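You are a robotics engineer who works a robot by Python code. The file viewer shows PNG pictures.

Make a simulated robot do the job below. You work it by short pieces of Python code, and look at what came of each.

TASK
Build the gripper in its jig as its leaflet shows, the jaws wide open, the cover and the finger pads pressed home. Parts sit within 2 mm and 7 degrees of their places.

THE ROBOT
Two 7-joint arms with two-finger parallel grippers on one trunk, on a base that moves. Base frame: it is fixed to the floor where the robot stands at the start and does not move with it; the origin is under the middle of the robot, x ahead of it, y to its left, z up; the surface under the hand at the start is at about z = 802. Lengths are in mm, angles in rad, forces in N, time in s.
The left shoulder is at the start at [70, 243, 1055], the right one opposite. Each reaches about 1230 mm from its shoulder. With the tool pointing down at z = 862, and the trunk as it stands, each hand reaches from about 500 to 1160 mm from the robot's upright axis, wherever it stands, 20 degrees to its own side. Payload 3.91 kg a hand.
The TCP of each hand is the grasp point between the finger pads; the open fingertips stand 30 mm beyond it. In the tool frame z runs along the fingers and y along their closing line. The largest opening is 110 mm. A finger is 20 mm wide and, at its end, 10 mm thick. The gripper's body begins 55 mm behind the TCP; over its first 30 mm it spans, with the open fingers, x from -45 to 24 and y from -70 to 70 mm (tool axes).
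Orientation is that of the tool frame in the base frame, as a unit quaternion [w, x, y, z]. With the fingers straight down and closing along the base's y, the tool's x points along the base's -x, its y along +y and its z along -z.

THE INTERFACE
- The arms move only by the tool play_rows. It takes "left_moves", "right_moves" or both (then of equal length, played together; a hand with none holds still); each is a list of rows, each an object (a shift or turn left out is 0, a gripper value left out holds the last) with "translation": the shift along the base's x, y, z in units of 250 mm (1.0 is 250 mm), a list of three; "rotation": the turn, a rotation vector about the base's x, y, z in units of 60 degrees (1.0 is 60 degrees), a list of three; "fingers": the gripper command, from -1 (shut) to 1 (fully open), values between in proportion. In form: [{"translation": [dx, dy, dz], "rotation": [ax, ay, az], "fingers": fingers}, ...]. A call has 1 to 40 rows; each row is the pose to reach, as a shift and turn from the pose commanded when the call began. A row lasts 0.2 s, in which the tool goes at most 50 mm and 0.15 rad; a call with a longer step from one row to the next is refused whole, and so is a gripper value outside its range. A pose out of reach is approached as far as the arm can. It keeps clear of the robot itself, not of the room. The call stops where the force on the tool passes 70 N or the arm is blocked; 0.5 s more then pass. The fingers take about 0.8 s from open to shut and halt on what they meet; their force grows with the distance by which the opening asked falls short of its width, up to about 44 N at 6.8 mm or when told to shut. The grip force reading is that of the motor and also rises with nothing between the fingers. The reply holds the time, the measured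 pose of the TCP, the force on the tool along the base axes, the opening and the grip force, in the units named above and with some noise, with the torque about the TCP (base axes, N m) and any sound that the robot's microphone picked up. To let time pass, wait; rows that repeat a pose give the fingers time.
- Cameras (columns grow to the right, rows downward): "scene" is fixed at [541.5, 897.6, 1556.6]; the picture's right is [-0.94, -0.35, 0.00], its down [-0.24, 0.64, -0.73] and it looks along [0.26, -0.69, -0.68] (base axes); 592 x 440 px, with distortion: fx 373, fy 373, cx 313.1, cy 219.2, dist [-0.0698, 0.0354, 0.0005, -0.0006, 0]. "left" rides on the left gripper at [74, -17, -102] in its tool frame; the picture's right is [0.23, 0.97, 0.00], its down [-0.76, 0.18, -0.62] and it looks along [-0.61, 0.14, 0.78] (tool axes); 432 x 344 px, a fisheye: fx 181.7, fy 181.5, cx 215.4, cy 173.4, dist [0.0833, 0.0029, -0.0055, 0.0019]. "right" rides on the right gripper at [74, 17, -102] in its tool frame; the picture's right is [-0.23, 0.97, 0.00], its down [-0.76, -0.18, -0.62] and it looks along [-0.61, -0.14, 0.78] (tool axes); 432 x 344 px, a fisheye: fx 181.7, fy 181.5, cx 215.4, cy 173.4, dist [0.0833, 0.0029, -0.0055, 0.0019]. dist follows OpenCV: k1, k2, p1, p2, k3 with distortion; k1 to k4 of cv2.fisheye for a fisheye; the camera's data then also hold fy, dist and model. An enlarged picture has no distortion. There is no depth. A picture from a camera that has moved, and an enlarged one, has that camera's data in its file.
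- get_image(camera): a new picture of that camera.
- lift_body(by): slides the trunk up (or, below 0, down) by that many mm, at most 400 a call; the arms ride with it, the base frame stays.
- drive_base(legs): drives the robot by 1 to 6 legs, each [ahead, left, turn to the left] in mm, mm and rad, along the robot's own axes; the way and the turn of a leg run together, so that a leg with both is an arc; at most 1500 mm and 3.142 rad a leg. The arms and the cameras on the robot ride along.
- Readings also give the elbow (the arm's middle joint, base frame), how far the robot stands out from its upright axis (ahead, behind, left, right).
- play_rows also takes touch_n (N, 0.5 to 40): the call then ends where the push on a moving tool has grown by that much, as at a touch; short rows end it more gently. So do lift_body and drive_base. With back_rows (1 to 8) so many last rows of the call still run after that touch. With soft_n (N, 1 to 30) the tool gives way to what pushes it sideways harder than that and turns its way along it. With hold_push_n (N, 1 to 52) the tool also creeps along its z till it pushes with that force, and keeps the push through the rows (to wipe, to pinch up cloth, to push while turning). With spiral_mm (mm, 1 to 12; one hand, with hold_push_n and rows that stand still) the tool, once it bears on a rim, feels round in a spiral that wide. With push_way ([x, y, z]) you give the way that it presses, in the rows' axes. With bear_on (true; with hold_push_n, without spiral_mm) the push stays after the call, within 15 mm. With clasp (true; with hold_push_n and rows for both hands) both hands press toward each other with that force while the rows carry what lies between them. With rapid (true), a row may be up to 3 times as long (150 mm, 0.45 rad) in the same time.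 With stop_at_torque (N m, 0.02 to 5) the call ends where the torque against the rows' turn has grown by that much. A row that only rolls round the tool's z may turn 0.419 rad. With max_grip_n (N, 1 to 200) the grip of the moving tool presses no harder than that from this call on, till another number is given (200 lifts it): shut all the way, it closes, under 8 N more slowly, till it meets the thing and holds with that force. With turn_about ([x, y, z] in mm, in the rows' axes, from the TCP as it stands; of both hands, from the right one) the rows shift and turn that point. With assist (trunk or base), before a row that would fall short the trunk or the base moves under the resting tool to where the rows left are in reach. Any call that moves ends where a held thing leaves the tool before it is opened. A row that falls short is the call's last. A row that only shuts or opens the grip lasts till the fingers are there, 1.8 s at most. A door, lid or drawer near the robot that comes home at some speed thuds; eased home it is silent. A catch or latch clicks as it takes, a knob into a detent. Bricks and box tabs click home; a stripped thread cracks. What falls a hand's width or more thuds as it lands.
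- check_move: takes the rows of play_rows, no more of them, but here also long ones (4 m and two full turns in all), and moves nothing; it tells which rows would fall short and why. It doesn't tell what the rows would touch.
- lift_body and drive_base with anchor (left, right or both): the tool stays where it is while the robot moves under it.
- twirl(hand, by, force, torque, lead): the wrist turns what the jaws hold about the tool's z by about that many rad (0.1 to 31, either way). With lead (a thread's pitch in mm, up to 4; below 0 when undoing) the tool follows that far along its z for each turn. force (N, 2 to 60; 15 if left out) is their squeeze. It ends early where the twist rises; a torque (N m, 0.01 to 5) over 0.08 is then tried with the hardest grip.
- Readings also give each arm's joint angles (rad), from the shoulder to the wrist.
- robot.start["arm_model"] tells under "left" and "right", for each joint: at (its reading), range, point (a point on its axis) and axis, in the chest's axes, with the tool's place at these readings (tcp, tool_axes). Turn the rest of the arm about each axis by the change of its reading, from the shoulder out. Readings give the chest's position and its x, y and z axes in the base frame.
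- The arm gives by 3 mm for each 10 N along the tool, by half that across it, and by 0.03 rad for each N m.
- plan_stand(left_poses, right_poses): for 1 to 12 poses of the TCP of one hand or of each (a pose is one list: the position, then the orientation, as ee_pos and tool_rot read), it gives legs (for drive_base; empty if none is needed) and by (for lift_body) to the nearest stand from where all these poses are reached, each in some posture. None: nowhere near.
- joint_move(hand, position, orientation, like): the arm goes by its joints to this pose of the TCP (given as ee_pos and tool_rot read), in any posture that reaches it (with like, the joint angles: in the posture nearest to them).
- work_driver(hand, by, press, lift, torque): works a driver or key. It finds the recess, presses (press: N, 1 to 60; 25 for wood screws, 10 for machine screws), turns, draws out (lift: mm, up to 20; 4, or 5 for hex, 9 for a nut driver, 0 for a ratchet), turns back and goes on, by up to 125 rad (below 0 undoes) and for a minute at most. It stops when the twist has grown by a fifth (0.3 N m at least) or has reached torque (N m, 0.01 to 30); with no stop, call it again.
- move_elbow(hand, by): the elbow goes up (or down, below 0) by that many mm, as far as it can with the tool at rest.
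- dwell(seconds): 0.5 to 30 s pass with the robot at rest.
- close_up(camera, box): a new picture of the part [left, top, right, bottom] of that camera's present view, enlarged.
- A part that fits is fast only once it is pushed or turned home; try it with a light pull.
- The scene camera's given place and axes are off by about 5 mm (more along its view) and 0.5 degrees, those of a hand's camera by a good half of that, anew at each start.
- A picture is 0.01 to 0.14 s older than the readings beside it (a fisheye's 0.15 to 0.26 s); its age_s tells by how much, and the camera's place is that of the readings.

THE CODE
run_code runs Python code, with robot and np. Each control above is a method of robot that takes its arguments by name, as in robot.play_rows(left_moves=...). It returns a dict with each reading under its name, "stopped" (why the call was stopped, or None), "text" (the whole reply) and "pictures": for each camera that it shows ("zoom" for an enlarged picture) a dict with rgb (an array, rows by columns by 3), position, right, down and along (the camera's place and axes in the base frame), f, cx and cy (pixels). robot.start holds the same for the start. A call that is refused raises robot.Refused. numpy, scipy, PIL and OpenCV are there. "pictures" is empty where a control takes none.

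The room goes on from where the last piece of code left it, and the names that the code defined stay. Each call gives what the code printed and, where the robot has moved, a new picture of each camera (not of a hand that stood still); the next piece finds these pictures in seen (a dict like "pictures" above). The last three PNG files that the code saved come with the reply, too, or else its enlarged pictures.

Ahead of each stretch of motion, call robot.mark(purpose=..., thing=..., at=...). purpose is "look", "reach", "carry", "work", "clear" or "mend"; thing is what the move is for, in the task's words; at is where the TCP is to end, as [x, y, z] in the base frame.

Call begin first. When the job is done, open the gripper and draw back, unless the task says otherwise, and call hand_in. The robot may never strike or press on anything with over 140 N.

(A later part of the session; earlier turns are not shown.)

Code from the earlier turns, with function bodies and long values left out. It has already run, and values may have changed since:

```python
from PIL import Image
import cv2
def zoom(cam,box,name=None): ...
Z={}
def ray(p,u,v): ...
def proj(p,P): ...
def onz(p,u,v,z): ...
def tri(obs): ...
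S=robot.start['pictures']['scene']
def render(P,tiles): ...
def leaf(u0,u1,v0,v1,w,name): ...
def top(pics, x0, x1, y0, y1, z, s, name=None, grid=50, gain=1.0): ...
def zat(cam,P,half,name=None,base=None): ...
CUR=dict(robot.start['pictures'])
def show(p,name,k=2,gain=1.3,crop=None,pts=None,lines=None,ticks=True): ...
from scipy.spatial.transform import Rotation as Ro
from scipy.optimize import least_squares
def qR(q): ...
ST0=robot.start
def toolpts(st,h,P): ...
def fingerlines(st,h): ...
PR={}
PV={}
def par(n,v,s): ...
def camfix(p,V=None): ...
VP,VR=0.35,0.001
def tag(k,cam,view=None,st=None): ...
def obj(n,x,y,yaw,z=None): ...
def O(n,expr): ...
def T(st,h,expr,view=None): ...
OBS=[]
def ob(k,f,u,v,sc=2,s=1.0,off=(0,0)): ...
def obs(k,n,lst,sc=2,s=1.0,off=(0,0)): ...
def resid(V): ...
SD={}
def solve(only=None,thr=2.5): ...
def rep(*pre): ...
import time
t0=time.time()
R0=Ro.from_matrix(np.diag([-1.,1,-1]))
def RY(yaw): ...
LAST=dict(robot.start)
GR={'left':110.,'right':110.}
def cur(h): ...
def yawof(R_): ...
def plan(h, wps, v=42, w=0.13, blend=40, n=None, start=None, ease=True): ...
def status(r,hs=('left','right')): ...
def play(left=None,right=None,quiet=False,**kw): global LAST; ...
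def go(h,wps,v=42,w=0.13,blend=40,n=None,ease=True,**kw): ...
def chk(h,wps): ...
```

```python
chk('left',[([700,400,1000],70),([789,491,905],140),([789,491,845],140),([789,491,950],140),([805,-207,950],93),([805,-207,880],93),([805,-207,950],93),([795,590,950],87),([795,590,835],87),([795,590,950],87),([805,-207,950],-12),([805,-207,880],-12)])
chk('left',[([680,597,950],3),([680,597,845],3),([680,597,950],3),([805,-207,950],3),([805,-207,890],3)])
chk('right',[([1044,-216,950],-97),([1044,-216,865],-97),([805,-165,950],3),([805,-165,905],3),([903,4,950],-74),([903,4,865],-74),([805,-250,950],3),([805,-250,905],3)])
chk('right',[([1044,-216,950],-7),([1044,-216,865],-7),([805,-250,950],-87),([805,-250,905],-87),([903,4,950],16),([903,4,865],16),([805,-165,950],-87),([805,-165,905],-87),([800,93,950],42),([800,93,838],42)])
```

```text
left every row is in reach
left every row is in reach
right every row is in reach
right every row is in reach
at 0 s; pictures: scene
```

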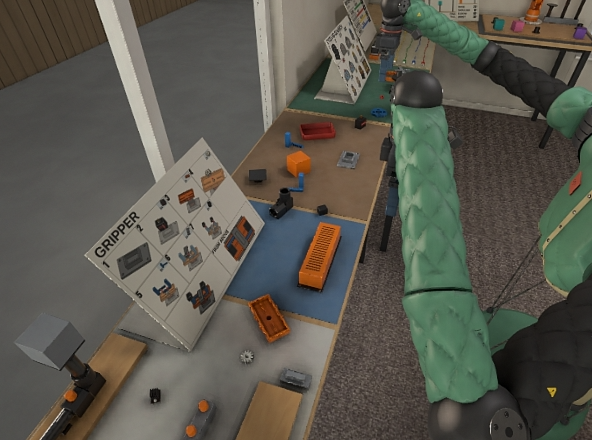

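```python
robot.mark(purpose='reach',thing='servo',at=[828,-458,851])
go('right',[([828.2,-458.3,940],-18.3,66),([828.2,-458.3,897],-18.3,62)])
def snap(k,cam,P,half,view=None):
    if cam!='scene':
        CUR[cam]=robot.get_image(camera=cam)['pictures'][cam]
        u,v=proj(camfix({**CUR[cam],'cam':cam}),np.array(P,float))
        h,w=CUR[cam]['rgb'].shape[:2];u=min(max(u,half),w-half);v=min(max(v,half),h-half)
        Z[k]=zoom(cam,[float(u-half),float(v-half),float(u+half),float(v+half)])
    else:
        u,v=proj(camfix({**S,'cam':cam}),np.array(P,float));hx=half*4/3
        u=min(max(u,hx),592-hx);v=min(max(v,half),440-half)
        Z[k]=zoom(cam,[float(u-hx),float(v-half),float(u+hx),float(v+half)])
    tag(k,cam,view,dict(LAST));return Z[k]
def boxl(n,x0,x1,y0,y1,z0,z1):
    g=lambda x,y,z:O(n,f'{x},{y},{z}')(PV)
    c=[(x0,y0),(x1,y0),(x1,y1),(x0,y1)];L=[]
    for i in range(4):
        a,b=c[i],c[(i+1)%4]
        L+=[(g(*a,z1),g(*b,z1))]
        if z0!=z1: L+=[(g(*a,z0),g(*b,z0)),(g(*a,z0),g(*a,z1))]
    return L
def view(k,name=None,sc=2,**kw): return show(camfix(Z[k]),name,sc,**kw)
snap('sr1','right',[828,-458,830],40,'r1');snap('jr1','right',[805,-207,810],32,'r1')
Image.fromarray(np.hstack([view('sr1',lines=boxl('SV','-svx','svx','-svy','svy',0,'svh')),view('jr1',pts=[O('J',e)(PV) for e in ('jsx,jsy,jsz','-jsx,jsy,jsz','jsx,-jsy,jsz','-jsx,-jsy,jsz')])])).save('a.png')
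```

```text
right pos [827.6, -457.3, 899.1] ypr [-18.42  -0.13   0.09] F [0.2, 0.6, 0.1] T [-0.02, 0.03, -0.01] open 62.0 gf 0.1
t 3.1 stopped: None ["right joints allow a turn about the tool's z of: [5.236, -0.698]"]
at 3 s; pictures: scene, right, a.png
```

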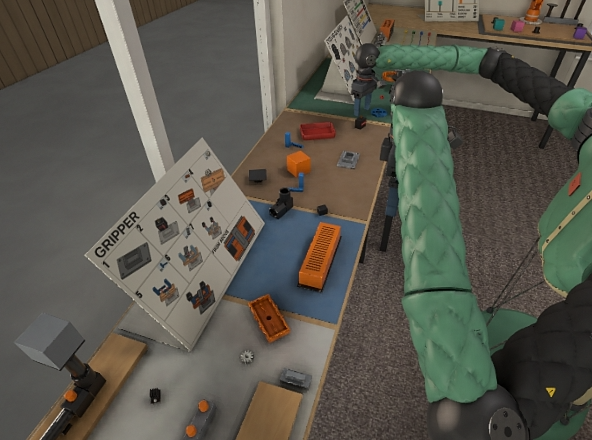

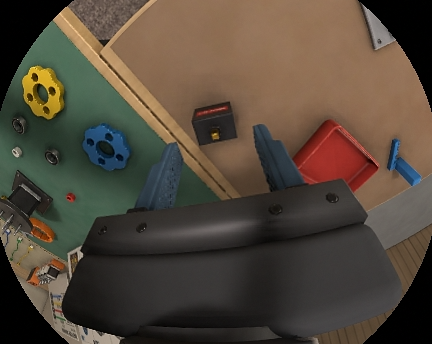

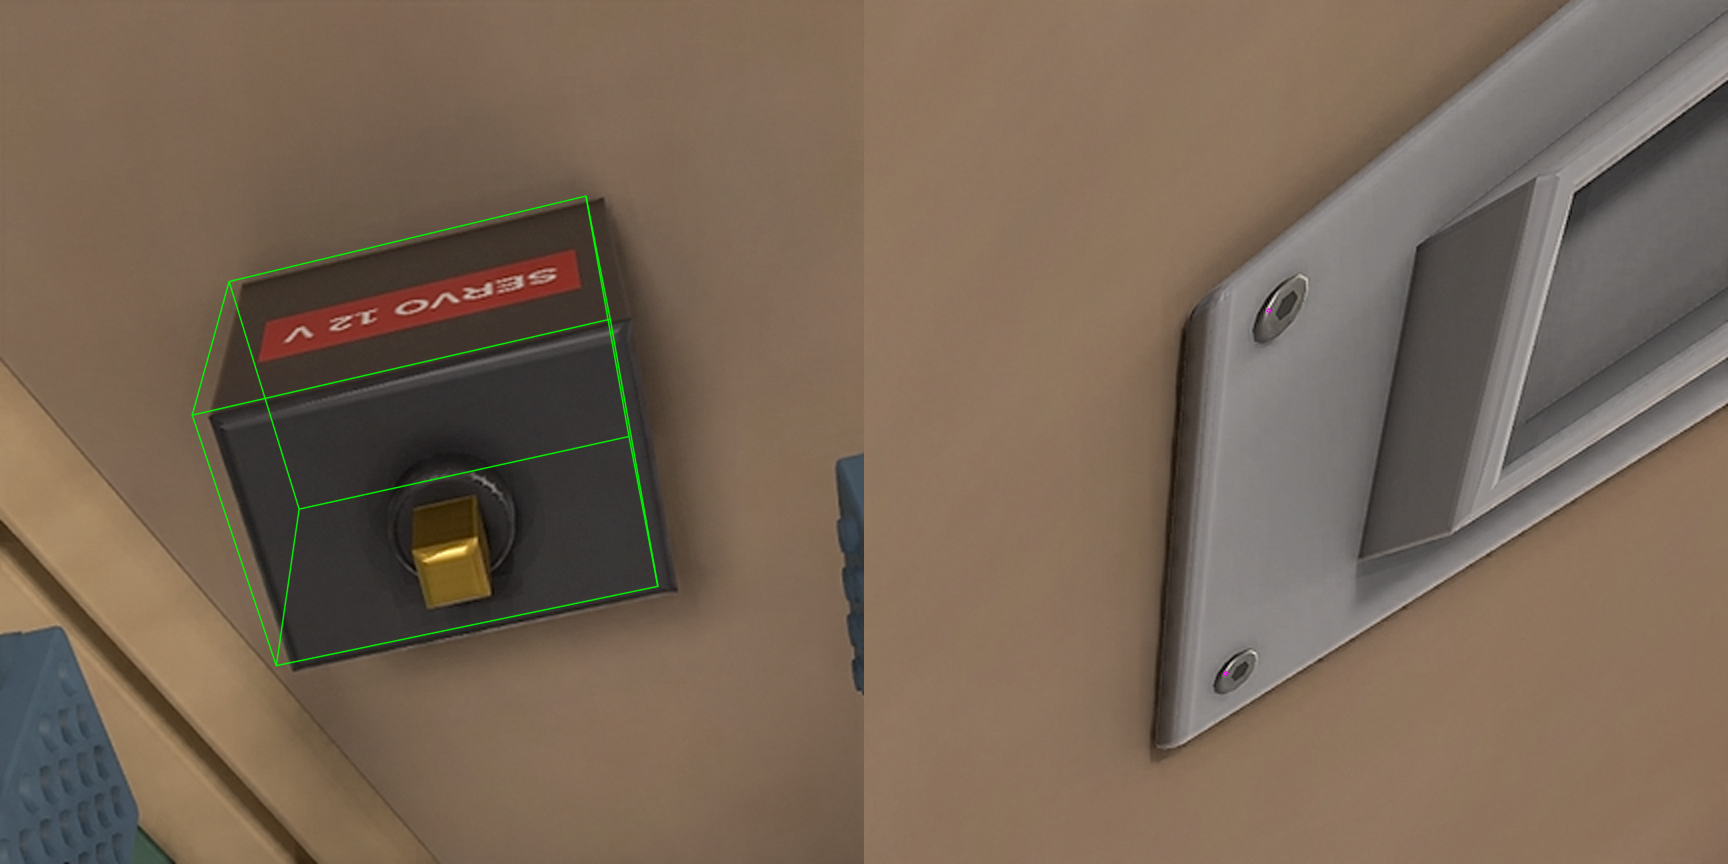

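```python
for i in range(4):
    r=robot.get_image(camera='right');print(r['text'][:100],r['pictures']['right']['position'],r['pictures']['right']['along']*100)
obs('sr1','SV',[('-svx,-svy,svh',209,415),('-svx,svy,svh',629,320),('svx,svy,svh',677,590),('svx,-svy,svh',293,670),('-svx,-svy,0',244,283),('-svx,svy,0',604,198)],s=1.5)
obs('jr1','J',[('-jsx,-jsy,jsz',1288,304),('jsx,-jsy,jsz',1241,669),('-jix,-jiy,jiz',1575,192),('jix,-jiy,jiz',1502,469)],off=(864,0),s=2)
snap('k2r1','right',[1030,-220,825],26,'r1');snap('fr1','right',toolpts(LAST,'right',[0,0,30]),62,'r1');snap('fs1','scene',toolpts(LAST,'right',[0,0,10]),22)
def rackl(n): return boxl(n,'-kx','kx','-ky','ky',0,'kh')+boxl(n,'-kx','kl','kb-6','kb',0,'kbh')
Image.fromarray(np.hstack([view('k2r1',lines=rackl('K2')),view('fr1',lines=fingerlines(LAST,'right'))])).save('a.png');view('fs1','b.png',lines=fingerlines(LAST,'right'));
```

```text
taken [ 762.3 -417.8 1001.8] [ 53.26 -32.59 -78.11]
taken [ 762.3 -417.8 1001.8] [ 53.26 -32.59 -78.11]
taken [ 762.3 -417.8 1001.8] [ 53.26 -32.59 -78.11]
taken [ 762.3 -417.8 1001.8] [ 53.26 -32.59 -78.11]
at 3 s; pictures: a.png, b.png
```

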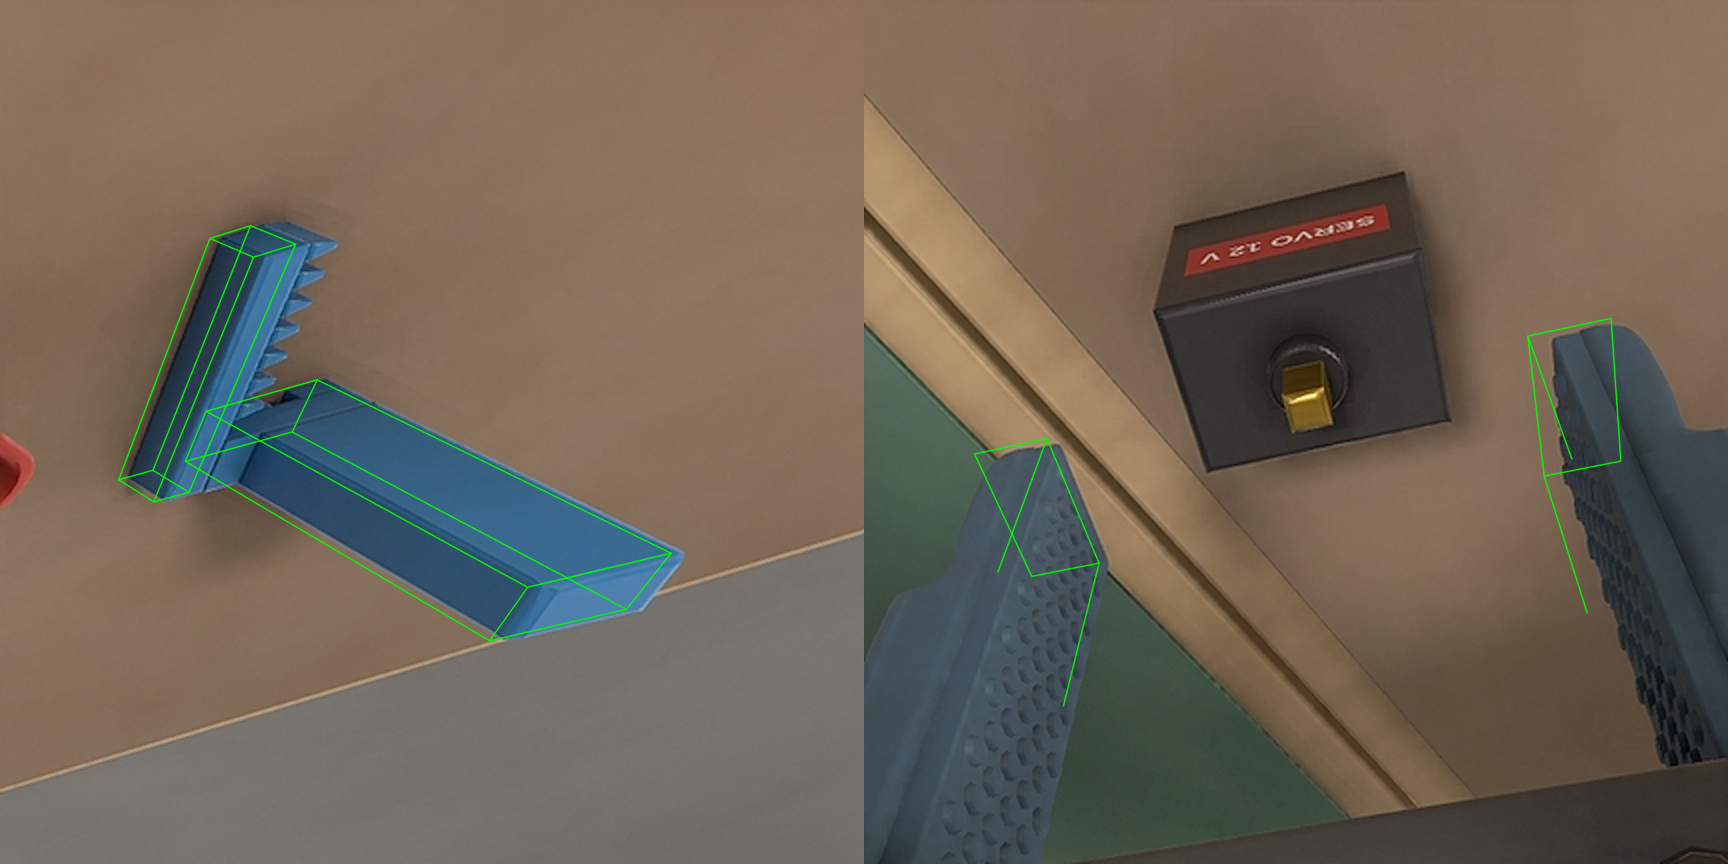

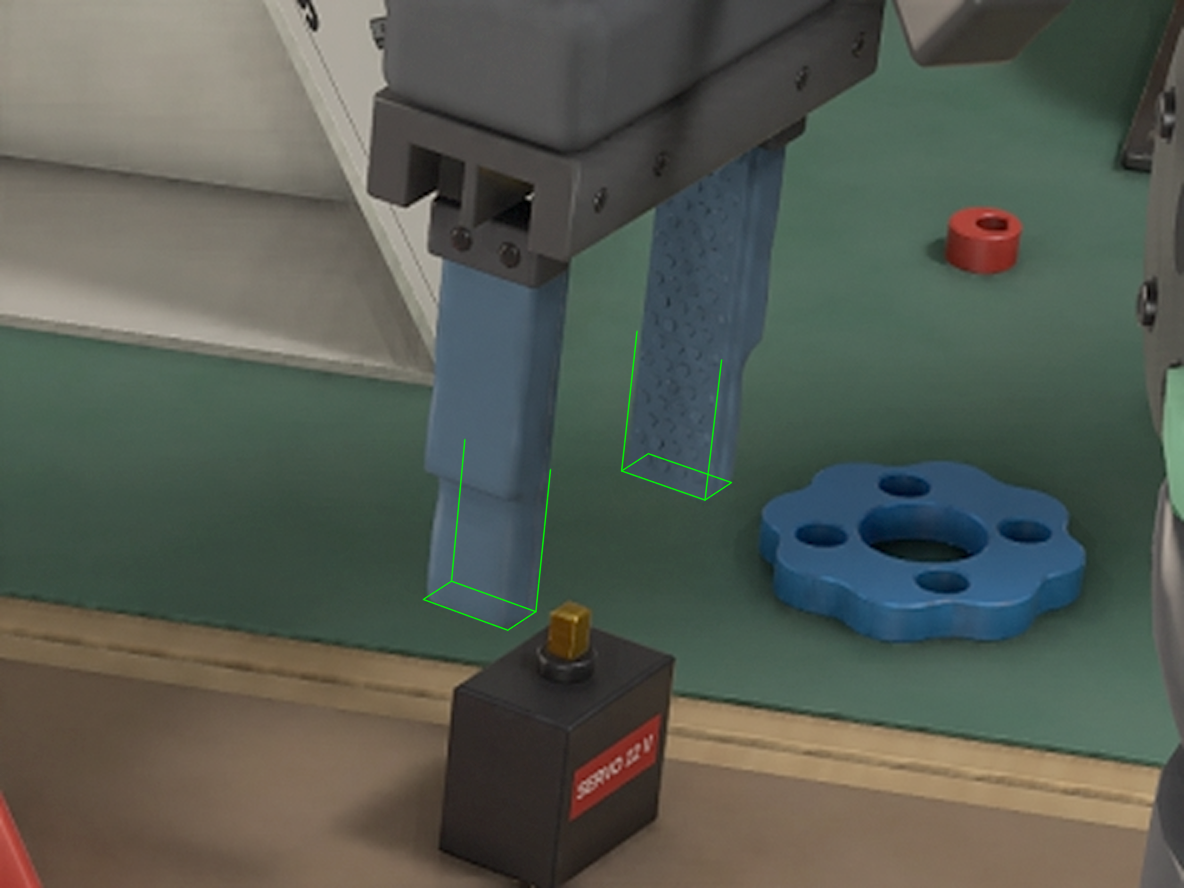

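```python
def camintool(p,st,h):
    R_=qR(st[h+'_tool_rot']);return R_.inv().apply(p['position']-np.array(st[h+'_ee_pos'])),R_.inv().apply(p['right'])*100,R_.inv().apply(p['along'])*100
print(camintool(Z['jr0'],ST0,'right'));print(camintool(Z['fl0a'],ST0,'left'));print(camintool(Z['sr1'],LAST,'right'));print(camintool(LAST['pictures']['right'],LAST,'right') if 'right' in LAST['pictures'] else LAST['pictures'].keys())
print(LAST['text'])
```

```text
(array([  74.98,   15.05, -102.75]), array([-23.01,  97.32,   0.  ]), array([-60.75, -14.37,  78.12]))
(array([  73.54,  -17.95, -101.75]), array([22.58, 97.42,  0.11]), array([-60.8 ,  14.01,  78.14]))
(array([  74.26,   17.08, -102.78]), array([-22.82,  97.36,   0.05]), array([-60.7 , -14.27,  78.18]))
dict_keys([])
clock: 3.1
left_ee_pos: [581.3, 269.5, 1093.6]
left_tool_rot: [-0.001, -0.001, 1.0, 0.001]
left_contact_force: [-0.7, 0.4, -0.4]
left_ft_torque: [0.01, -0.03, 0.0]
left_opening: 109.9
left_finger_force: 0.0
left_joint angles: [1.545, 0.995, -1.012, 2.166, -1.269, 2.014, -1.908]
left_elbow: [388.1, 679.9, 1064.7]
right_ee_pos: [827.6, -457.3, 899.1]
right_tool_rot: [0.001, 0.16, 0.987, 0.001]
right_contact_force: [0.2, 0.6, 0.1]
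right_ft_torque: [-0.02, 0.03, -0.01]
right_opening: 62.0
right_finger_force: 0.1
right_joint angles: [1.576, 1.04, -1.494, 1.602, -1.571, 1.642, -2.258]
right_elbow: [371.9, -690.2, 1056.5]
right joints allow a turn about the tool's z of: [5.236, -0.698]
trunk travel left (down, up): [-500.0, 440.0]
robot x, y, heading: [-0.7, 3.1, -0.002]
stands out: [882.0, 270.0, 771.0, 775.0]
chest position: [8.9, -0.6, 1050.8]
chest axes: [[1.0, 0.0, -0.0089], [0.0, 1.0, 0.0007], [0.0089, -0.0007, 1.0]]
at 3 s; pictures: none, as the robot has not moved
```

```python
def mount(h):
    s=1 if h=='right' else -1
    a=np.array([-0.607,-0.1422*s,0.7818]);a/=np.linalg.norm(a)
    r=np.array([-0.2281*s,0.9736,0]);r-=a*(r@a);r/=np.linalg.norm(r)
    return np.array([74,17*s,-102.]),np.stack([r,np.cross(a,r),a],1)
def camfix(p,V=None):
    V=V or PV;cam=p['cam']
    if '_B' not in p:
        if cam!='scene' and 'st' in p:
            m,Bm=mount(cam);R_=qR(p['st'][cam+'_tool_rot']).as_matrix()
            p['_B']=R_@Bm;p['_P']=p['tcp']+R_@m
        else:
            B=np.stack([p['right'],p['down'],p['along']],1);U_,_,Vt=np.linalg.svd(B);p['_B']=U_@Vt;p['_P']=p['position']
    B=p['_B']
    pos=p['_P']+B@np.array([V[f'{cam}_p{i}'] for i in range(3)])
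    B=B@cv2.Rodrigues(np.array([V[f'{cam}_r{i}'] for i in range(3)],float))[0]
    vw=p.get('view')
    if vw:
        Rv=cv2.Rodrigues(np.array([V[f'{vw}_vr{i}'] for i in range(3)],float))[0];c0=p['tcp']
        pos=c0+Rv@(pos-c0)+np.array([V[f'{vw}_vp{i}'] for i in range(3)]);B=Rv@B
    q=dict(p);q['position']=pos;q['right']=B[:,0];q['down']=B[:,1];q['along']=B[:,2]
    return q
VP,VR=0.5,0.0015
for n in PR:
    if '_vp' in n: PR[n]=(0,VP)
    if '_vr' in n: PR[n]=(0,VR)
obs('k2r1','K2',[('kl,kb,0',219,238),('-kx,kb,0',127,481),('-kx,kb,kbh',162,500),('kx,-ky,0',327,378),('kx,-ky,kh',684,552),('kx,ky,kh',540,586),('-kx,ky,kh',503,640),('-kx,-ky,kh',640,610)],s=2)
ST1=dict(LAST)
for e,u,v in [('fx,-o-fo,fz',1059,444),('-fx,-o-fo,fz',1110,568),('fx,o+fo,fz',1552,338)]: ob('fr1',T(ST1,'right',e,'r1'),u,v,2,1.5,(864,0))
for e,u,v in [('-fx,-o-fo,fz',623,470),('fx,-o-fo,fz',706,498)]: ob('fs1',T(ST1,'right',e,'r1'),u,v,2,2)
solve();rep('scene','right','left','zt','J','j','SV','sv','K1','K2','k','PA','PB','p','H','h','f','r0','r1')
```

```text
rms 0.47 n 120
scene_p0=2.10(1.59)  scene_r0=-0.01(0.07)  scene_p1=-0.72(1.21)  scene_r1=0.44(0.06)  scene_p2=4.72(3.33)  scene_r2=-0.16(0.07)
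right_p0=-0.71(0.31)  right_r0=-0.28(0.09)  right_p1=0.93(0.46)  right_r1=0.11(0.10)  right_p2=0.68(0.80)  right_r2=-0.06(0.08)
left_p0=0.05(0.63)  left_r0=0.00(0.17)  left_p1=-0.60(0.62)  left_r1=-0.11(0.20)  left_p2=-0.05(0.85)  left_r2=0.26(0.14)
zt=802.95(0.81)
J_x=804.69(0.52)  J_y=-207.10(0.51)  J_a=3.31(0.15)
jsx=23.91(0.13)  jsy=41.70(0.15)  jsz=6.33(0.26)  jix=14.26(0.12)  jiy=20.09(0.14)  jiz=18.37(0.26)
SV_x=828.17(0.54)  SV_y=-458.55(0.51)  SV_a=-18.36(0.20)
svx=13.72(0.09)  svy=19.76(0.09)  svh=36.51(0.23)
K1_x=903.42(0.73)  K1_y=3.25(0.83)  K1_a=15.85(0.34)
K2_x=1043.63(0.89)  K2_y=-216.11(0.64)  K2_a=173.34(0.33)
kx=7.01(0.10)  ky=9.02(0.11)  kh=54.16(0.23)  kb=20.66(0.22)  kbh=7.72(0.30)  kl=54.38(0.32)
PA_x=800.26(0.66)  PA_y=92.91(0.98)  PA_a=42.19(0.37)
PB_x=1090.31(1.31)  PB_y=144.64(1.40)  PB_a=31.98(0.58)
pdx=12.82(0.12)  pdy=10.83(0.10)  pdh=19.41(0.19)  pbx=13.18(0.32)  pby=10.82(0.14)
H_x=789.28(1.31)  H_y=491.48(1.39)  H_a=-39.60(0.16)
hx=54.12(0.32)  hy=25.55(0.18)  hh=27.21(1.97)  hb=13.95(2.07)
fx=9.74(0.12)  fz=29.63(0.60)  fo=0.60(0.27)
r0_vp0=-0.02(0.39)  r0_vr0=-0.01(0.07)  r0_vp1=-0.08(0.43)  r0_vr1=-0.02(0.07)  r0_vp2=0.34(0.43)  r0_vr2=-0.02(0.06)
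r1_vp0=0.10(0.41)  r1_vr0=0.00(0.08)  r1_vp1=0.11(0.43)  r1_vr1=-0.03(0.07)  r1_vp2=-0.25(0.39)  r1_vr2=0.04(0.07)
at 3 s; pictures: none, as the robot has not moved
```

```python
def hold(h,g,n=2,**kw):
    return play(**{h:[{'fingers':float(np.clip(g/55-1,-1,1))}]*n},**kw)
go('right',[([828.2,-458.6,851.5],-18.36,50)],v=20)
hold('right',30,2)
ST2=dict(LAST)
snap('sr2','right',[828,-458,830],52,'r2');snap('ss2','scene',[828,-458,830],16)
view('sr2','a.png',lines=boxl('SV','-svx','svx','-svy','svy',0,'svh'));view('ss2','b.png',lines=boxl('SV','-svx','svx','-svy','svy',0,'svh'));
```

```text
right pos [826.4, -458.9, 850.9] ypr [-18.53  -0.09  -0.13] F [-0.7, -0.2, 0.5] T [0.0, 0.0, -0.01] open 50.0 gf 0.1
t 5.1 stopped: None ["right joints allow a turn about the tool's z of: [5.236, -0.698]"]
right pos [825.1, -459.8, 851.5] ypr [-18.53   0.02  -0.11] F [-0.2, 0.5, -0.3] T [-0.01, 0.0, 0.02] open 38.9 gf 39.3
t 6.1 stopped: None ["right joints allow a turn about the tool's z of: [5.236, -0.698]"]
at 6 s; pictures: scene, right, a.png, b.png
```

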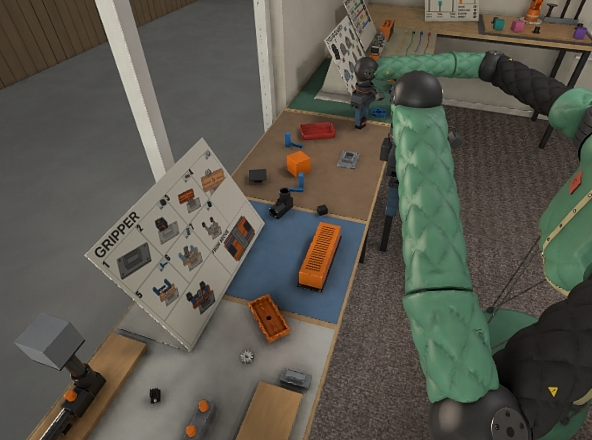

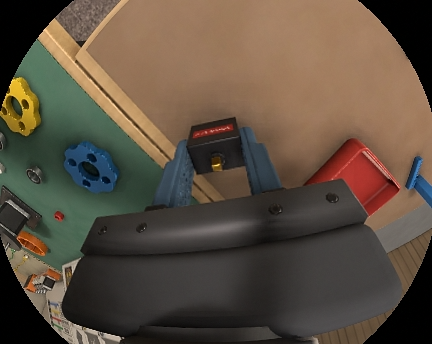

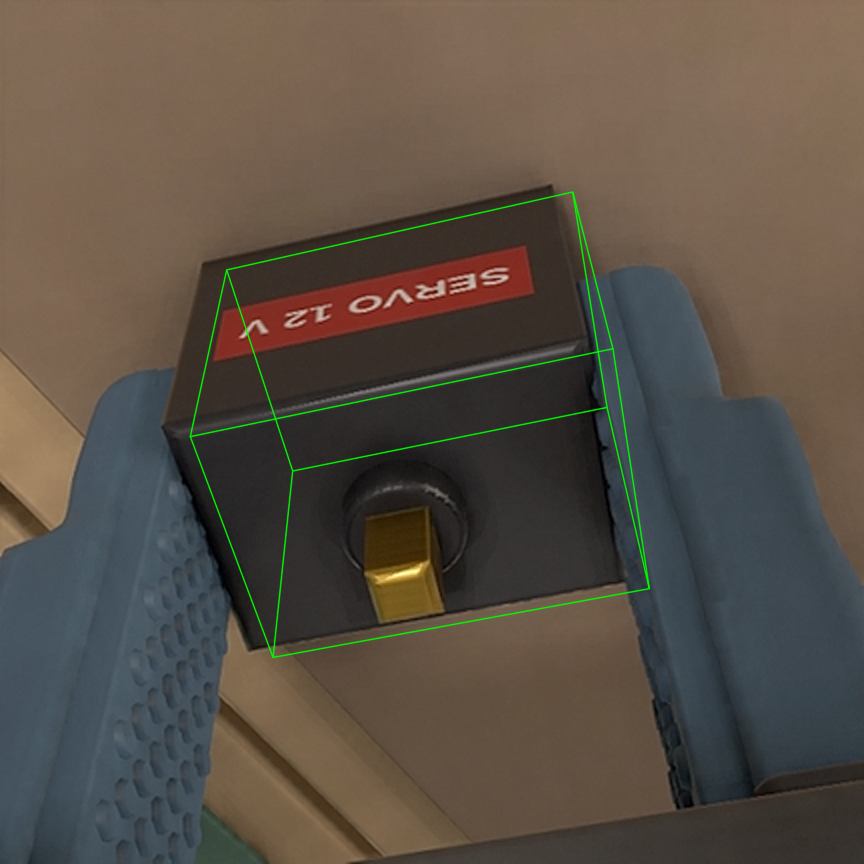

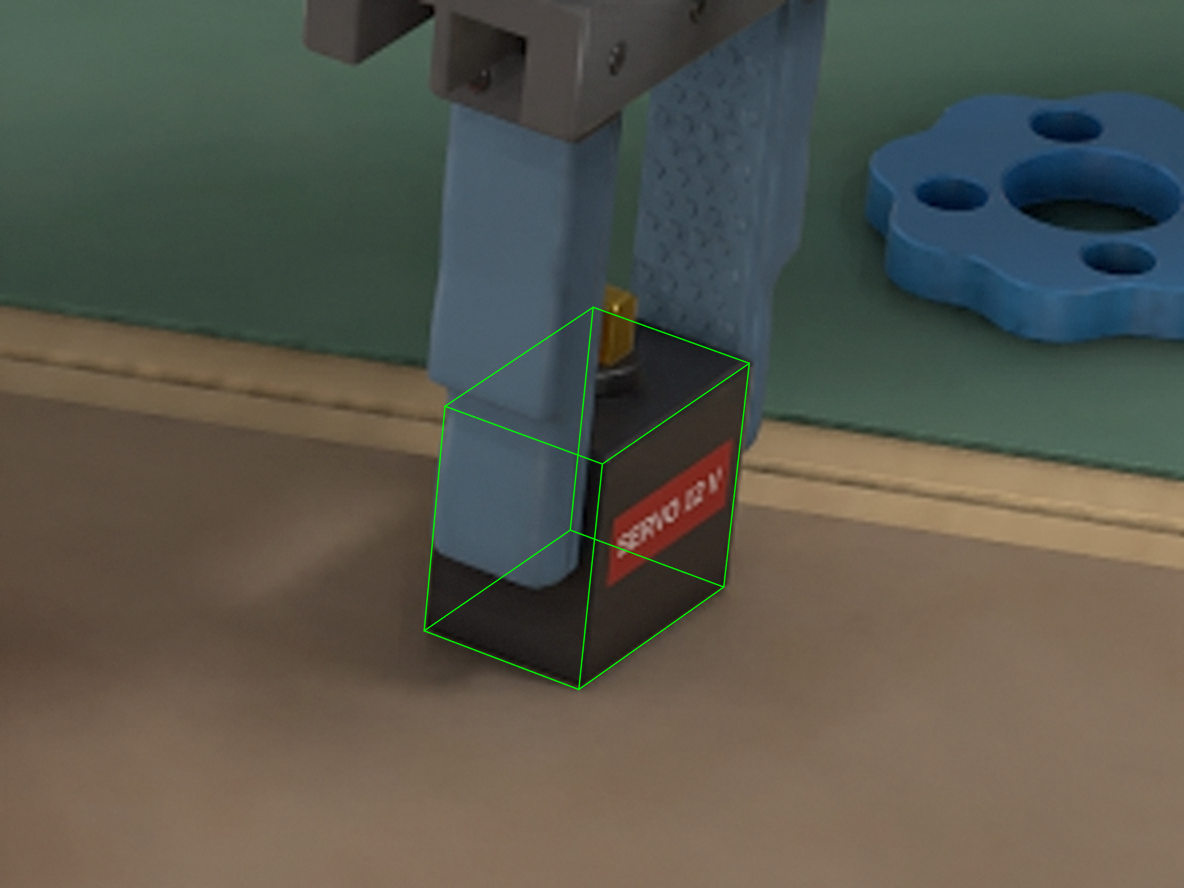

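```python
def camtcp(p):
    h=p['cam'];m,Bm=mount(h);B=np.stack([p['right'],p['down'],p['along']],1);U_,_,Vt=np.linalg.svd(B);B=U_@Vt
    R_=B@Bm.T;return p['position']-R_@m,Ro.from_matrix(R_)
for k in ('jr0','sr1','sr2','fl0a'):
    t_,R_=camtcp(Z[k]);print(k,'cam-implied',t_,yawof(R_),'reading',Z[k]['tcp'],yawof(qR(Z[k]['st'][Z[k]['cam']+'_tool_rot'])))
obs('sr2','SV',[('-svx,-svy,svh',165,428),('-svx,svy,svh',586,339),('svx,-svy,svh',248,650),('svx,svy,svh',623,582),('-svx,-svy,0',203,262),('-svx,svy,0',552,185)],s=1.5)
for i in range(3): PR[f'r2_vp{i}']=(0,5)
solve(lambda n:n.startswith('r2_'));rep('r2')
print(LAST['text'])
```

```text
jr0 cam-implied [ 735.19 -353.04 1102.73] [-0.01  0.06 -0.02] reading [ 736.1 -350.9 1101.9] [ 0.11  0.11 -0.  ]
sr1 cam-implied [ 827.35 -457.2   899.89] [-18.43  -0.12   0.07] reading [ 827.6 -457.3  899.1] [-18.42  -0.13   0.09]
sr2 cam-implied [ 825.9  -459.97  852.15] [-18.52   0.04  -0.14] reading [ 825.1 -459.8  851.5] [-18.53   0.02  -0.11]
fl0a cam-implied [ 581.99  268.38 1093.6 ] [-0.02  0.07 -0.05] reading [ 581.4  269.6 1093.8] [ 0.11  0.11 -0.  ]
rms 0.46 n 126
r2_vp0=1.87(0.32)  r2_vr0=-0.00(0.08)  r2_vp1=1.71(0.22)  r2_vr1=0.00(0.08)  r2_vp2=0.27(0.62)  r2_vr2=0.02(0.08)
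clock: 6.1
left_ee_pos: [581.4, 269.4, 1093.6]
left_tool_rot: [-0.001, -0.001, 1.0, 0.001]
left_contact_force: [-0.5, 0.7, 0.0]
left_mean force: [-0.18, -0.17, 0.18]
left_ft_torque: [-0.01, -0.02, 0.01]
left_opening: 109.9
left_finger_force: 0.1
left_joint angles: [1.536, 0.998, -1.016, 2.171, -1.278, 2.007, -1.909]
left_elbow: [388.4, 678.0, 1065.3]
right_ee_pos: [825.1, -459.8, 851.5]
right_tool_rot: [0.0, 0.161, 0.987, -0.001]
right_contact_force: [-0.2, 0.5, -0.3]
right_mean force: [0.32, -0.01, 0.11]
right_ft_torque: [-0.01, 0.0, 0.02]
right_opening: 38.9
right_finger_force: 39.3
right_joint angles: [1.513, 1.044, -1.506, 1.602, -1.607, 1.581, -2.26]
right_elbow: [374.9, -691.6, 1042.8]
right joints allow a turn about the tool's z of: [5.236, -0.698]
trunk travel left (down, up): [-500.0, 440.0]
robot x, y, heading: [-0.7, 3.1, -0.002]
stands out: [880.0, 270.0, 772.0, 775.0]
chest position: [9.8, -1.1, 1056.5]
chest axes: [[1.0, 0.0, -0.0089], [0.0, 1.0, 0.0007], [0.0089, -0.0007, 1.0]]
at 6 s; pictures: none, as the robot has not moved
```

```python
def truepose(h,view,st):
    p=np.array(st[h+'_ee_pos'])+np.array([PV[f'{view}_vp{i}'] for i in range(3)])
    return p,Ro.from_rotvec([PV[f'{view}_vr{i}'] for i in range(3)])*qR(st[h+'_tool_rot'])
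def gor(h,start,wps,v=42,w=0.13,blend=40,n=None,ease=True,**kw):
    return play(**{h:plan(h,wps,v,w,blend,n,start=start,ease=ease)},**kw)
tp=truepose('right','r2',ST2);print(tp[0])
sv_t=tp[1].inv().apply(O('SV','0,0,0')(PV)-tp[0]);print('servo bottom centre in tool',sv_t)
Ja=np.degrees(PV['J_a']);tgt=O('J','0,0,26')(PV)-RY(Ja).apply(sv_t);print(tgt)
robot.mark(purpose='carry',thing='servo',at=[float(tgt[0]),float(tgt[1]),857])
gor('right',tp,[([827,-458,905],None,None),([tgt[0],tgt[1],905],Ja,None),(tgt,Ja,None)],blend=30)
ST3=dict(LAST)
snap('r3','right',[805,-207,825],70,'r3');snap('s3','scene',[805,-207,830],20)
def jigl(): return boxl('J','-jix','jix','-jiy','jiy','jiz','jiz')
view('r3','a.png',lines=jigl());view('s3','b.png',lines=jigl());
```

```text
[ 826.97 -458.09  851.77]
servo bottom centre in tool [-1.27  0.04 48.82]
[ 803.43 -207.21  877.77]
right pos [808.4, -269.7, 904.3] ypr [-1.83  0.23  0.12] F [-0.3, -0.5, -0.7] T [-0.01, 0.02, 0.0] open 30.2 gf 0.0
t 8.2 stopped: stopped in row 9 (right hand): the held thing left the tool; the commanded pose is now the measured one ["right joints allow a turn about the tool's z of: [5.236, -0.698]", 'stopped in row 9 (right hand): the held thing left the tool; the commanded pose is now the measured one']
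at 8 s; pictures: scene, right, a.png, b.png
```

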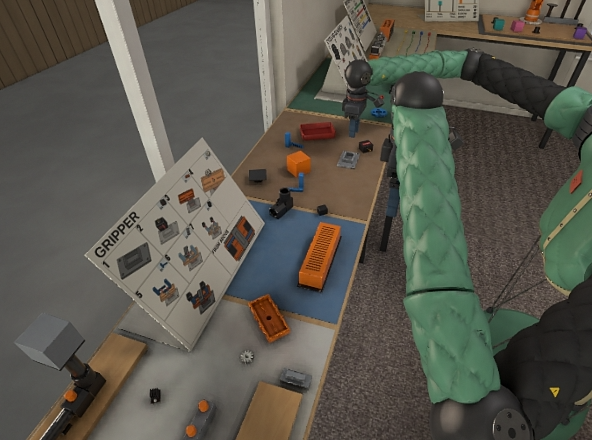

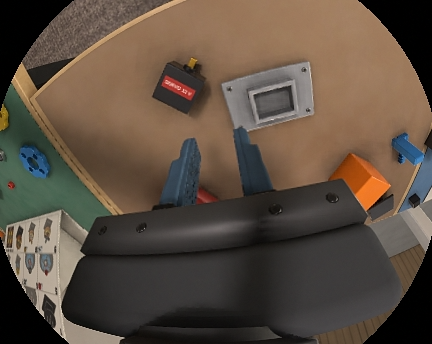

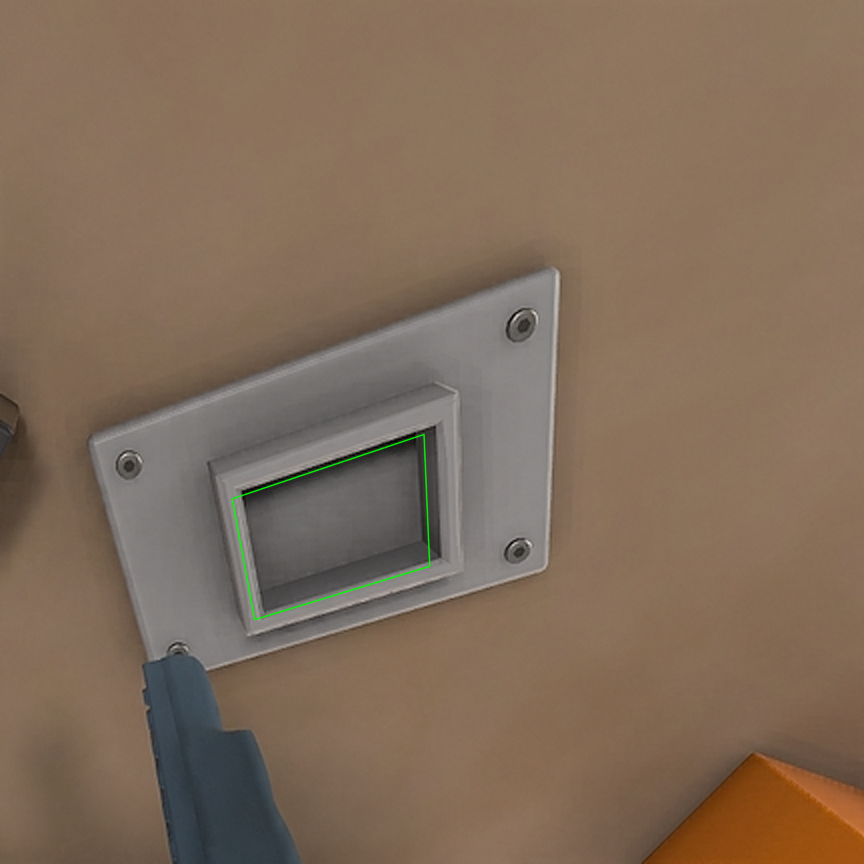

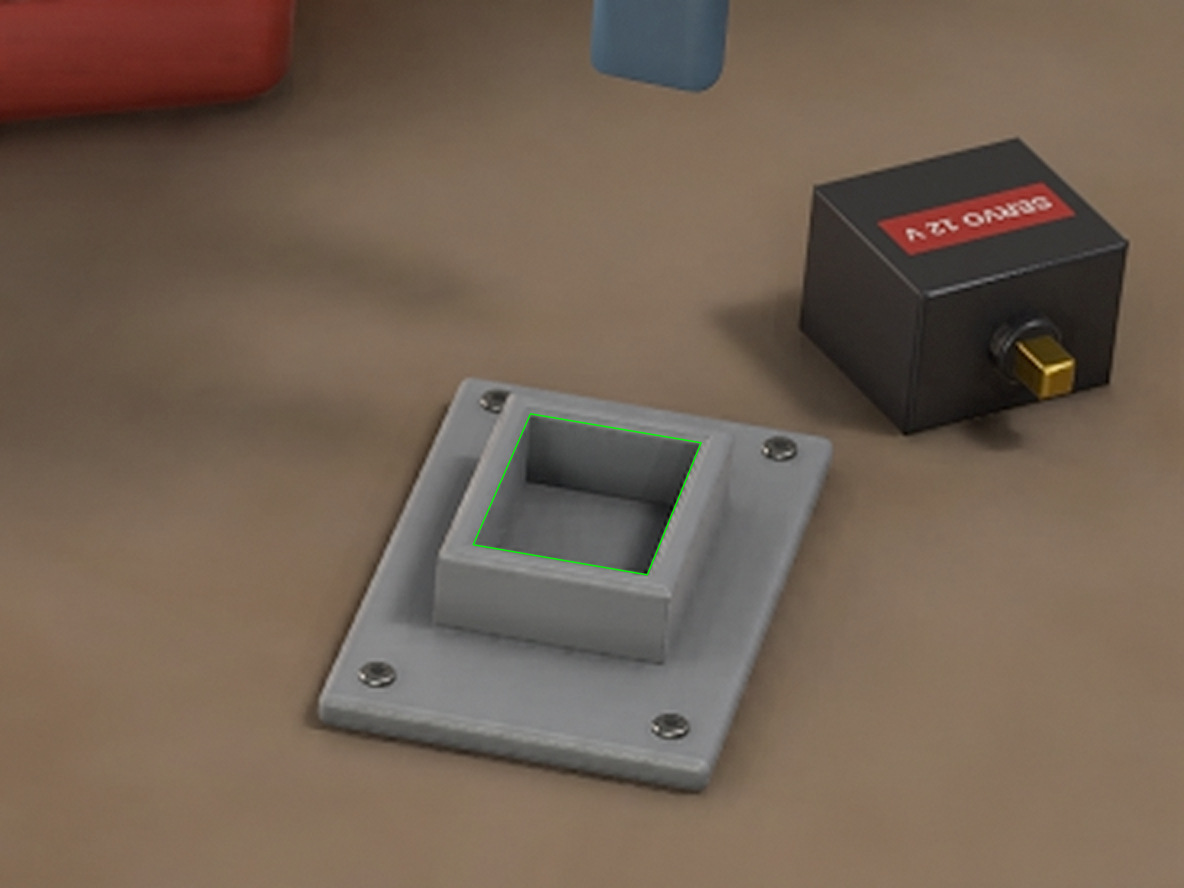

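```python
rows=plan('right',[([827,-458,905],None,None),([tgt[0],tgt[1],905],Ja,None),(tgt,Ja,None)],blend=30,start=tp)
print([repr(r_['fingers']) for r_ in rows])
t_,R_=camtcp(Z['r3']);print('cam-implied',t_,yawof(R_))
snap('r3b','right',[765,-300,815],40,'r3')
view('r3b','a.png');
```

```text
['-0.4545454545454546', '-0.4545454545454546', '-0.4545454545454546', '-0.4545454545454546', '-0.4545454545454546', '-0.4545454545454546', '-0.4545454545454546', '-0.4545454545454546', '-0.4545454545454546', '-0.4545454545454546']
cam-implied [ 809.12 -270.8   906.24] [-1.75  0.35  0.03]
at 8 s; pictures: a.png
```

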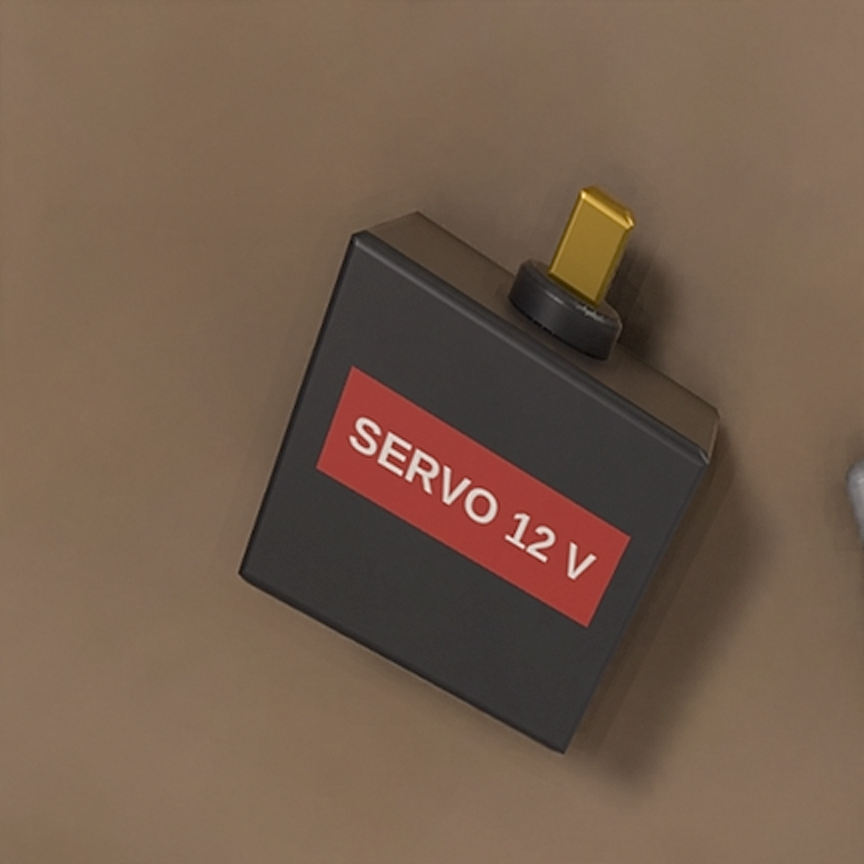

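```python
VP,VR=1.3,0.0015
for n in PR:
    if '_vp' in n: PR[n]=(0,VP if not n.endswith('2') else 0.9)
obj('SL',775,-312,140)
obs('r3b','SL',[('svh,svy,2*svx',354,233),('svh,-svy,2*svx',710,461),('0,-svy,2*svx',564,753),('0,svy,2*svx',239,574),('svh,svy,0',416,211),('svh,-svy,0',719,412)],s=1.5)
obs('s3','SL',[('svh,svy,2*svx',1128,243),('svh,-svy,2*svx',920,294),('0,-svy,2*svx',814,186),('0,svy,2*svx',1018,139),('svh,svy,0',1109,384),('svh,-svy,0',905,434),('0,-svy,0',800,329)])
obs('r3','J',[('-jsx,-jsy,jsz',129,464),('-jsx,jsy,jsz',522,325),('jsx,jsy,jsz',518,551),('jsx,-jsy,jsz',178,651),('-jix,-jiy,jiz',241,491),('-jix,jiy,jiz',436,426),('jix,jiy,jiz',441,560),('jix,-jiy,jiz',263,612)],s=0.8)
solve();rep('scene','right','zt','J','j','SL','sv','r0','r1','r2','r3')
print('jig corner in servo frame',Ro.from_euler('z',-PV['SL_a']).apply(O('J','-32,-50,5')(PV)-O('SL','0,0,0')(PV)))
```

```text
rms 0.51 n 147
scene_p0=1.46(1.61)  scene_r0=-0.04(0.06)  scene_p1=-0.84(1.20)  scene_r1=0.49(0.06)  scene_p2=3.46(3.42)  scene_r2=-0.19(0.07)
right_p0=-0.42(0.30)  right_r0=-0.28(0.09)  right_p1=0.96(0.46)  right_r1=0.00(0.10)  right_p2=0.46(0.79)  right_r2=-0.05(0.08)
zt=802.72(0.82)
J_x=804.20(0.63)  J_y=-206.81(0.67)  J_a=3.25(0.13)
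jsx=23.92(0.12)  jsy=41.75(0.14)  jsz=6.54(0.24)  jix=14.25(0.10)  jiy=20.14(0.11)  jiz=18.66(0.24)
SL_x=777.50(0.65)  SL_y=-310.73(0.72)  SL_a=134.21(0.25)
svx=13.71(0.07)  svy=19.77(0.08)  svh=36.51(0.18)
r0_vp0=-0.51(0.66)  r0_vr0=-0.02(0.07)  r0_vp1=0.50(0.74)  r0_vr1=-0.00(0.07)  r0_vp2=0.76(0.62)  r0_vr2=-0.00(0.06)
r1_vp0=-0.41(0.67)  r1_vr0=0.04(0.08)  r1_vp1=0.01(0.71)  r1_vr1=-0.02(0.07)  r1_vp2=-0.10(0.51)  r1_vr2=0.08(0.06)
r2_vp0=1.45(0.69)  r2_vr0=0.00(0.08)  r2_vp1=1.47(0.71)  r2_vr1=-0.00(0.08)  r2_vp2=-0.04(0.62)  r2_vr2=0.01(0.08)
r3_vp0=0.57(0.59)  r3_vr0=-0.03(0.08)  r3_vp1=-1.88(0.64)  r3_vr1=-0.03(0.08)  r3_vp2=-0.29(0.55)  r3_vr2=-0.08(0.07)
jig corner in servo frame [ 39.1  -34.66   5.  ]
at 8 s; pictures: none, as the robot has not moved
```

```python
def RT_(yaw,tilt): # tilt>0: the hand leans to its camera side
    return Ro.from_euler('z',yaw,degrees=True)*Ro.from_euler('y',-tilt,degrees=True)*R0
ya=np.degrees(PV['SL_a'])-180;Rg=RT_(ya,45);print(Rg.apply([0,0,1]),Rg.apply([1,0,0]))
pg=O('SL','25,0,13')(PV)-30*Rg.apply([0,0,1]);print(pg)
Ja=np.degrees(PV['J_a']);Rp=RT_(Ja-180,-45)
svb=Rg.inv().apply(O('SL','0,0,svx')(PV)-pg);print(svb,Rp.apply(Rg.inv().apply(Ro.from_euler('z',PV['SL_a']).apply([1,0,0]))))
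pp=O('J','0,0,27')(PV)-Rp.apply(svb);print(pp)
mid=[(pg+(pp-pg)*t*np.array([1,1,0])+[0,0,70],RT_(ya+(Ja-180-ya)*t,45-90*t)) for t in (0.25,.5,.75,1)]
chk('right',[(pg+[0,0,45],Rg),(pg,Rg),(pg+[0,0,60],Rg)]+mid+[(pp,Rp),(pp-[0,0,22],Rp)])
```

```text
[ 0.49 -0.51 -0.71] [-0.49  0.51 -0.71]
[ 745.28 -277.6   836.93]
[-18.18   0.    47.17] [-0. -0.  1.]
[ 783.73 -207.97  875.93]
right every row is in reach
at 8 s; pictures: scene
```

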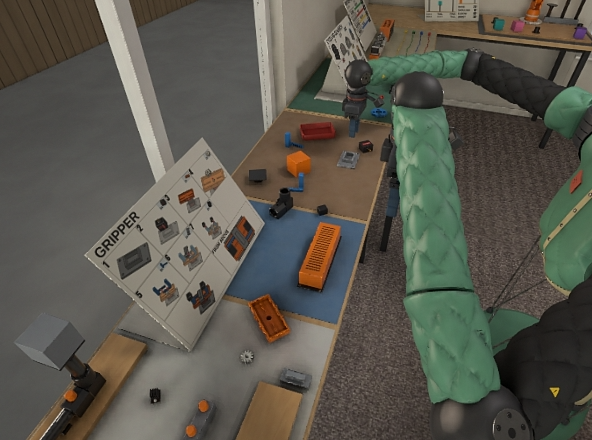

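```python
def plan(h,wps,v=42,w=0.13,blend=40,n=None,start=None,ease=True):
    p0,r0=start if start is not None else cur(h)
    P=[p0];RV=[np.zeros(3)];G=[]
    for p,y,g in wps:
        P.append(np.array(p,float))
        RV.append(RV[-1] if y is None else ((y if isinstance(y,Ro) else RY(y))*r0.inv()).as_rotvec())
        G.append(g)
    X=np.hstack([np.array(P),np.array(RV),np.arange(len(P))[:,None]])
    ln=lambda X:np.maximum(np.maximum(np.linalg.norm(np.diff(X[:,:3],axis=0),axis=1)/v,np.linalg.norm(np.diff(X[:,3:6],axis=0),axis=1)/w),1e-6)
    seg=ln(X);pts=[X[0]]
    for i in range(1,len(X)-1):
        b=min(blend/v,seg[i-1]*0.5,seg[i]*0.5)
        A=X[i]+(X[i-1]-X[i])*b/seg[i-1];B=X[i]+(X[i+1]-X[i])*b/seg[i]
        for t in np.linspace(0,1,12): pts.append((1-t)**2*A+2*t*(1-t)*X[i]+t*t*B)
    pts.append(X[-1]);pts=np.array(pts)
    s=np.concatenate([[0],np.cumsum(ln(pts))]);Tt=s[-1]
    N=n or max(1,int(np.ceil(Tt+(2 if ease else 0))))
    wt=np.ones(N)
    if ease and N>=5: wt[0]=.35;wt[1]=.75;wt[-2]=.65;wt[-1]=.25
    elif ease and N>=3: wt[0]=.6;wt[-1]=.4
    u=np.cumsum(wt)/wt.sum()*Tt
    Y=np.stack([np.interp(u,s,pts[:,j]) for j in range(7)],1)
    rows=[];done=-1
    for y in Y:
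        row={'translation':[round(float(a),5) for a in (y[:3]-p0)/250],'rotation':[round(float(a),5) for a in y[3:6]/(np.pi/3)]}
        k=min(int(y[6]),len(G)-1)
        for j in range(done+1,k+1):
            if G[j] is not None: row['fingers']=round(float(np.clip(G[j]/55-1,-1,1)),4)
        done=max(done,k);rows.append(row)
    return rows
def play(left=None,right=None,quiet=False,**kw):
    global LAST
    a={}
    if left: a['left_moves']=left
    if right: a['right_moves']=right
    r=robot.play_rows(**a,**kw)
    LAST={**LAST,**r}
    if not quiet: status(LAST,[h for h,m in (('left',left),('right',right)) if m])
    return r
def hold(h,g,n=1,**kw):
    return play(**{h:[{'fingers':round(float(np.clip(g/55-1,-1,1)),4)}]+[{}]*(n-1)},**kw)
robot.mark(purpose='mend',thing='servo',at=[float(a) for a in pg])
tp=truepose('right','r3',ST3)
gor('right',tp,[(pg+[0,0,45],Rg,54),(pg,Rg,None)],v=25,blend=20)
ST4=dict(LAST)
def sll(): return boxl('SL',0,'svh','-svy','svy',0,'2*svx')
snap('r4','right',O('SL','25,0,13')(PV),55,'r4');snap('s4','scene',O('SL','25,0,20')(PV),22)
view('r4','a.png',lines=sll());view('s4','b.png',lines=sll()+fingerlines(LAST,'right'));
```

```text
right pos [745.9, -277.8, 837.3] ypr [-55.52 -29.46 -35.62] F [0.3, -0.4, -0.6] T [0.03, 0.02, -0.01] open 54.1 gf 0.1
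t 11.5 stopped: None ["right joints allow a turn about the tool's z of: [4.363, -2.094]"]
at 12 s; pictures: scene, right, a.png, b.png
```

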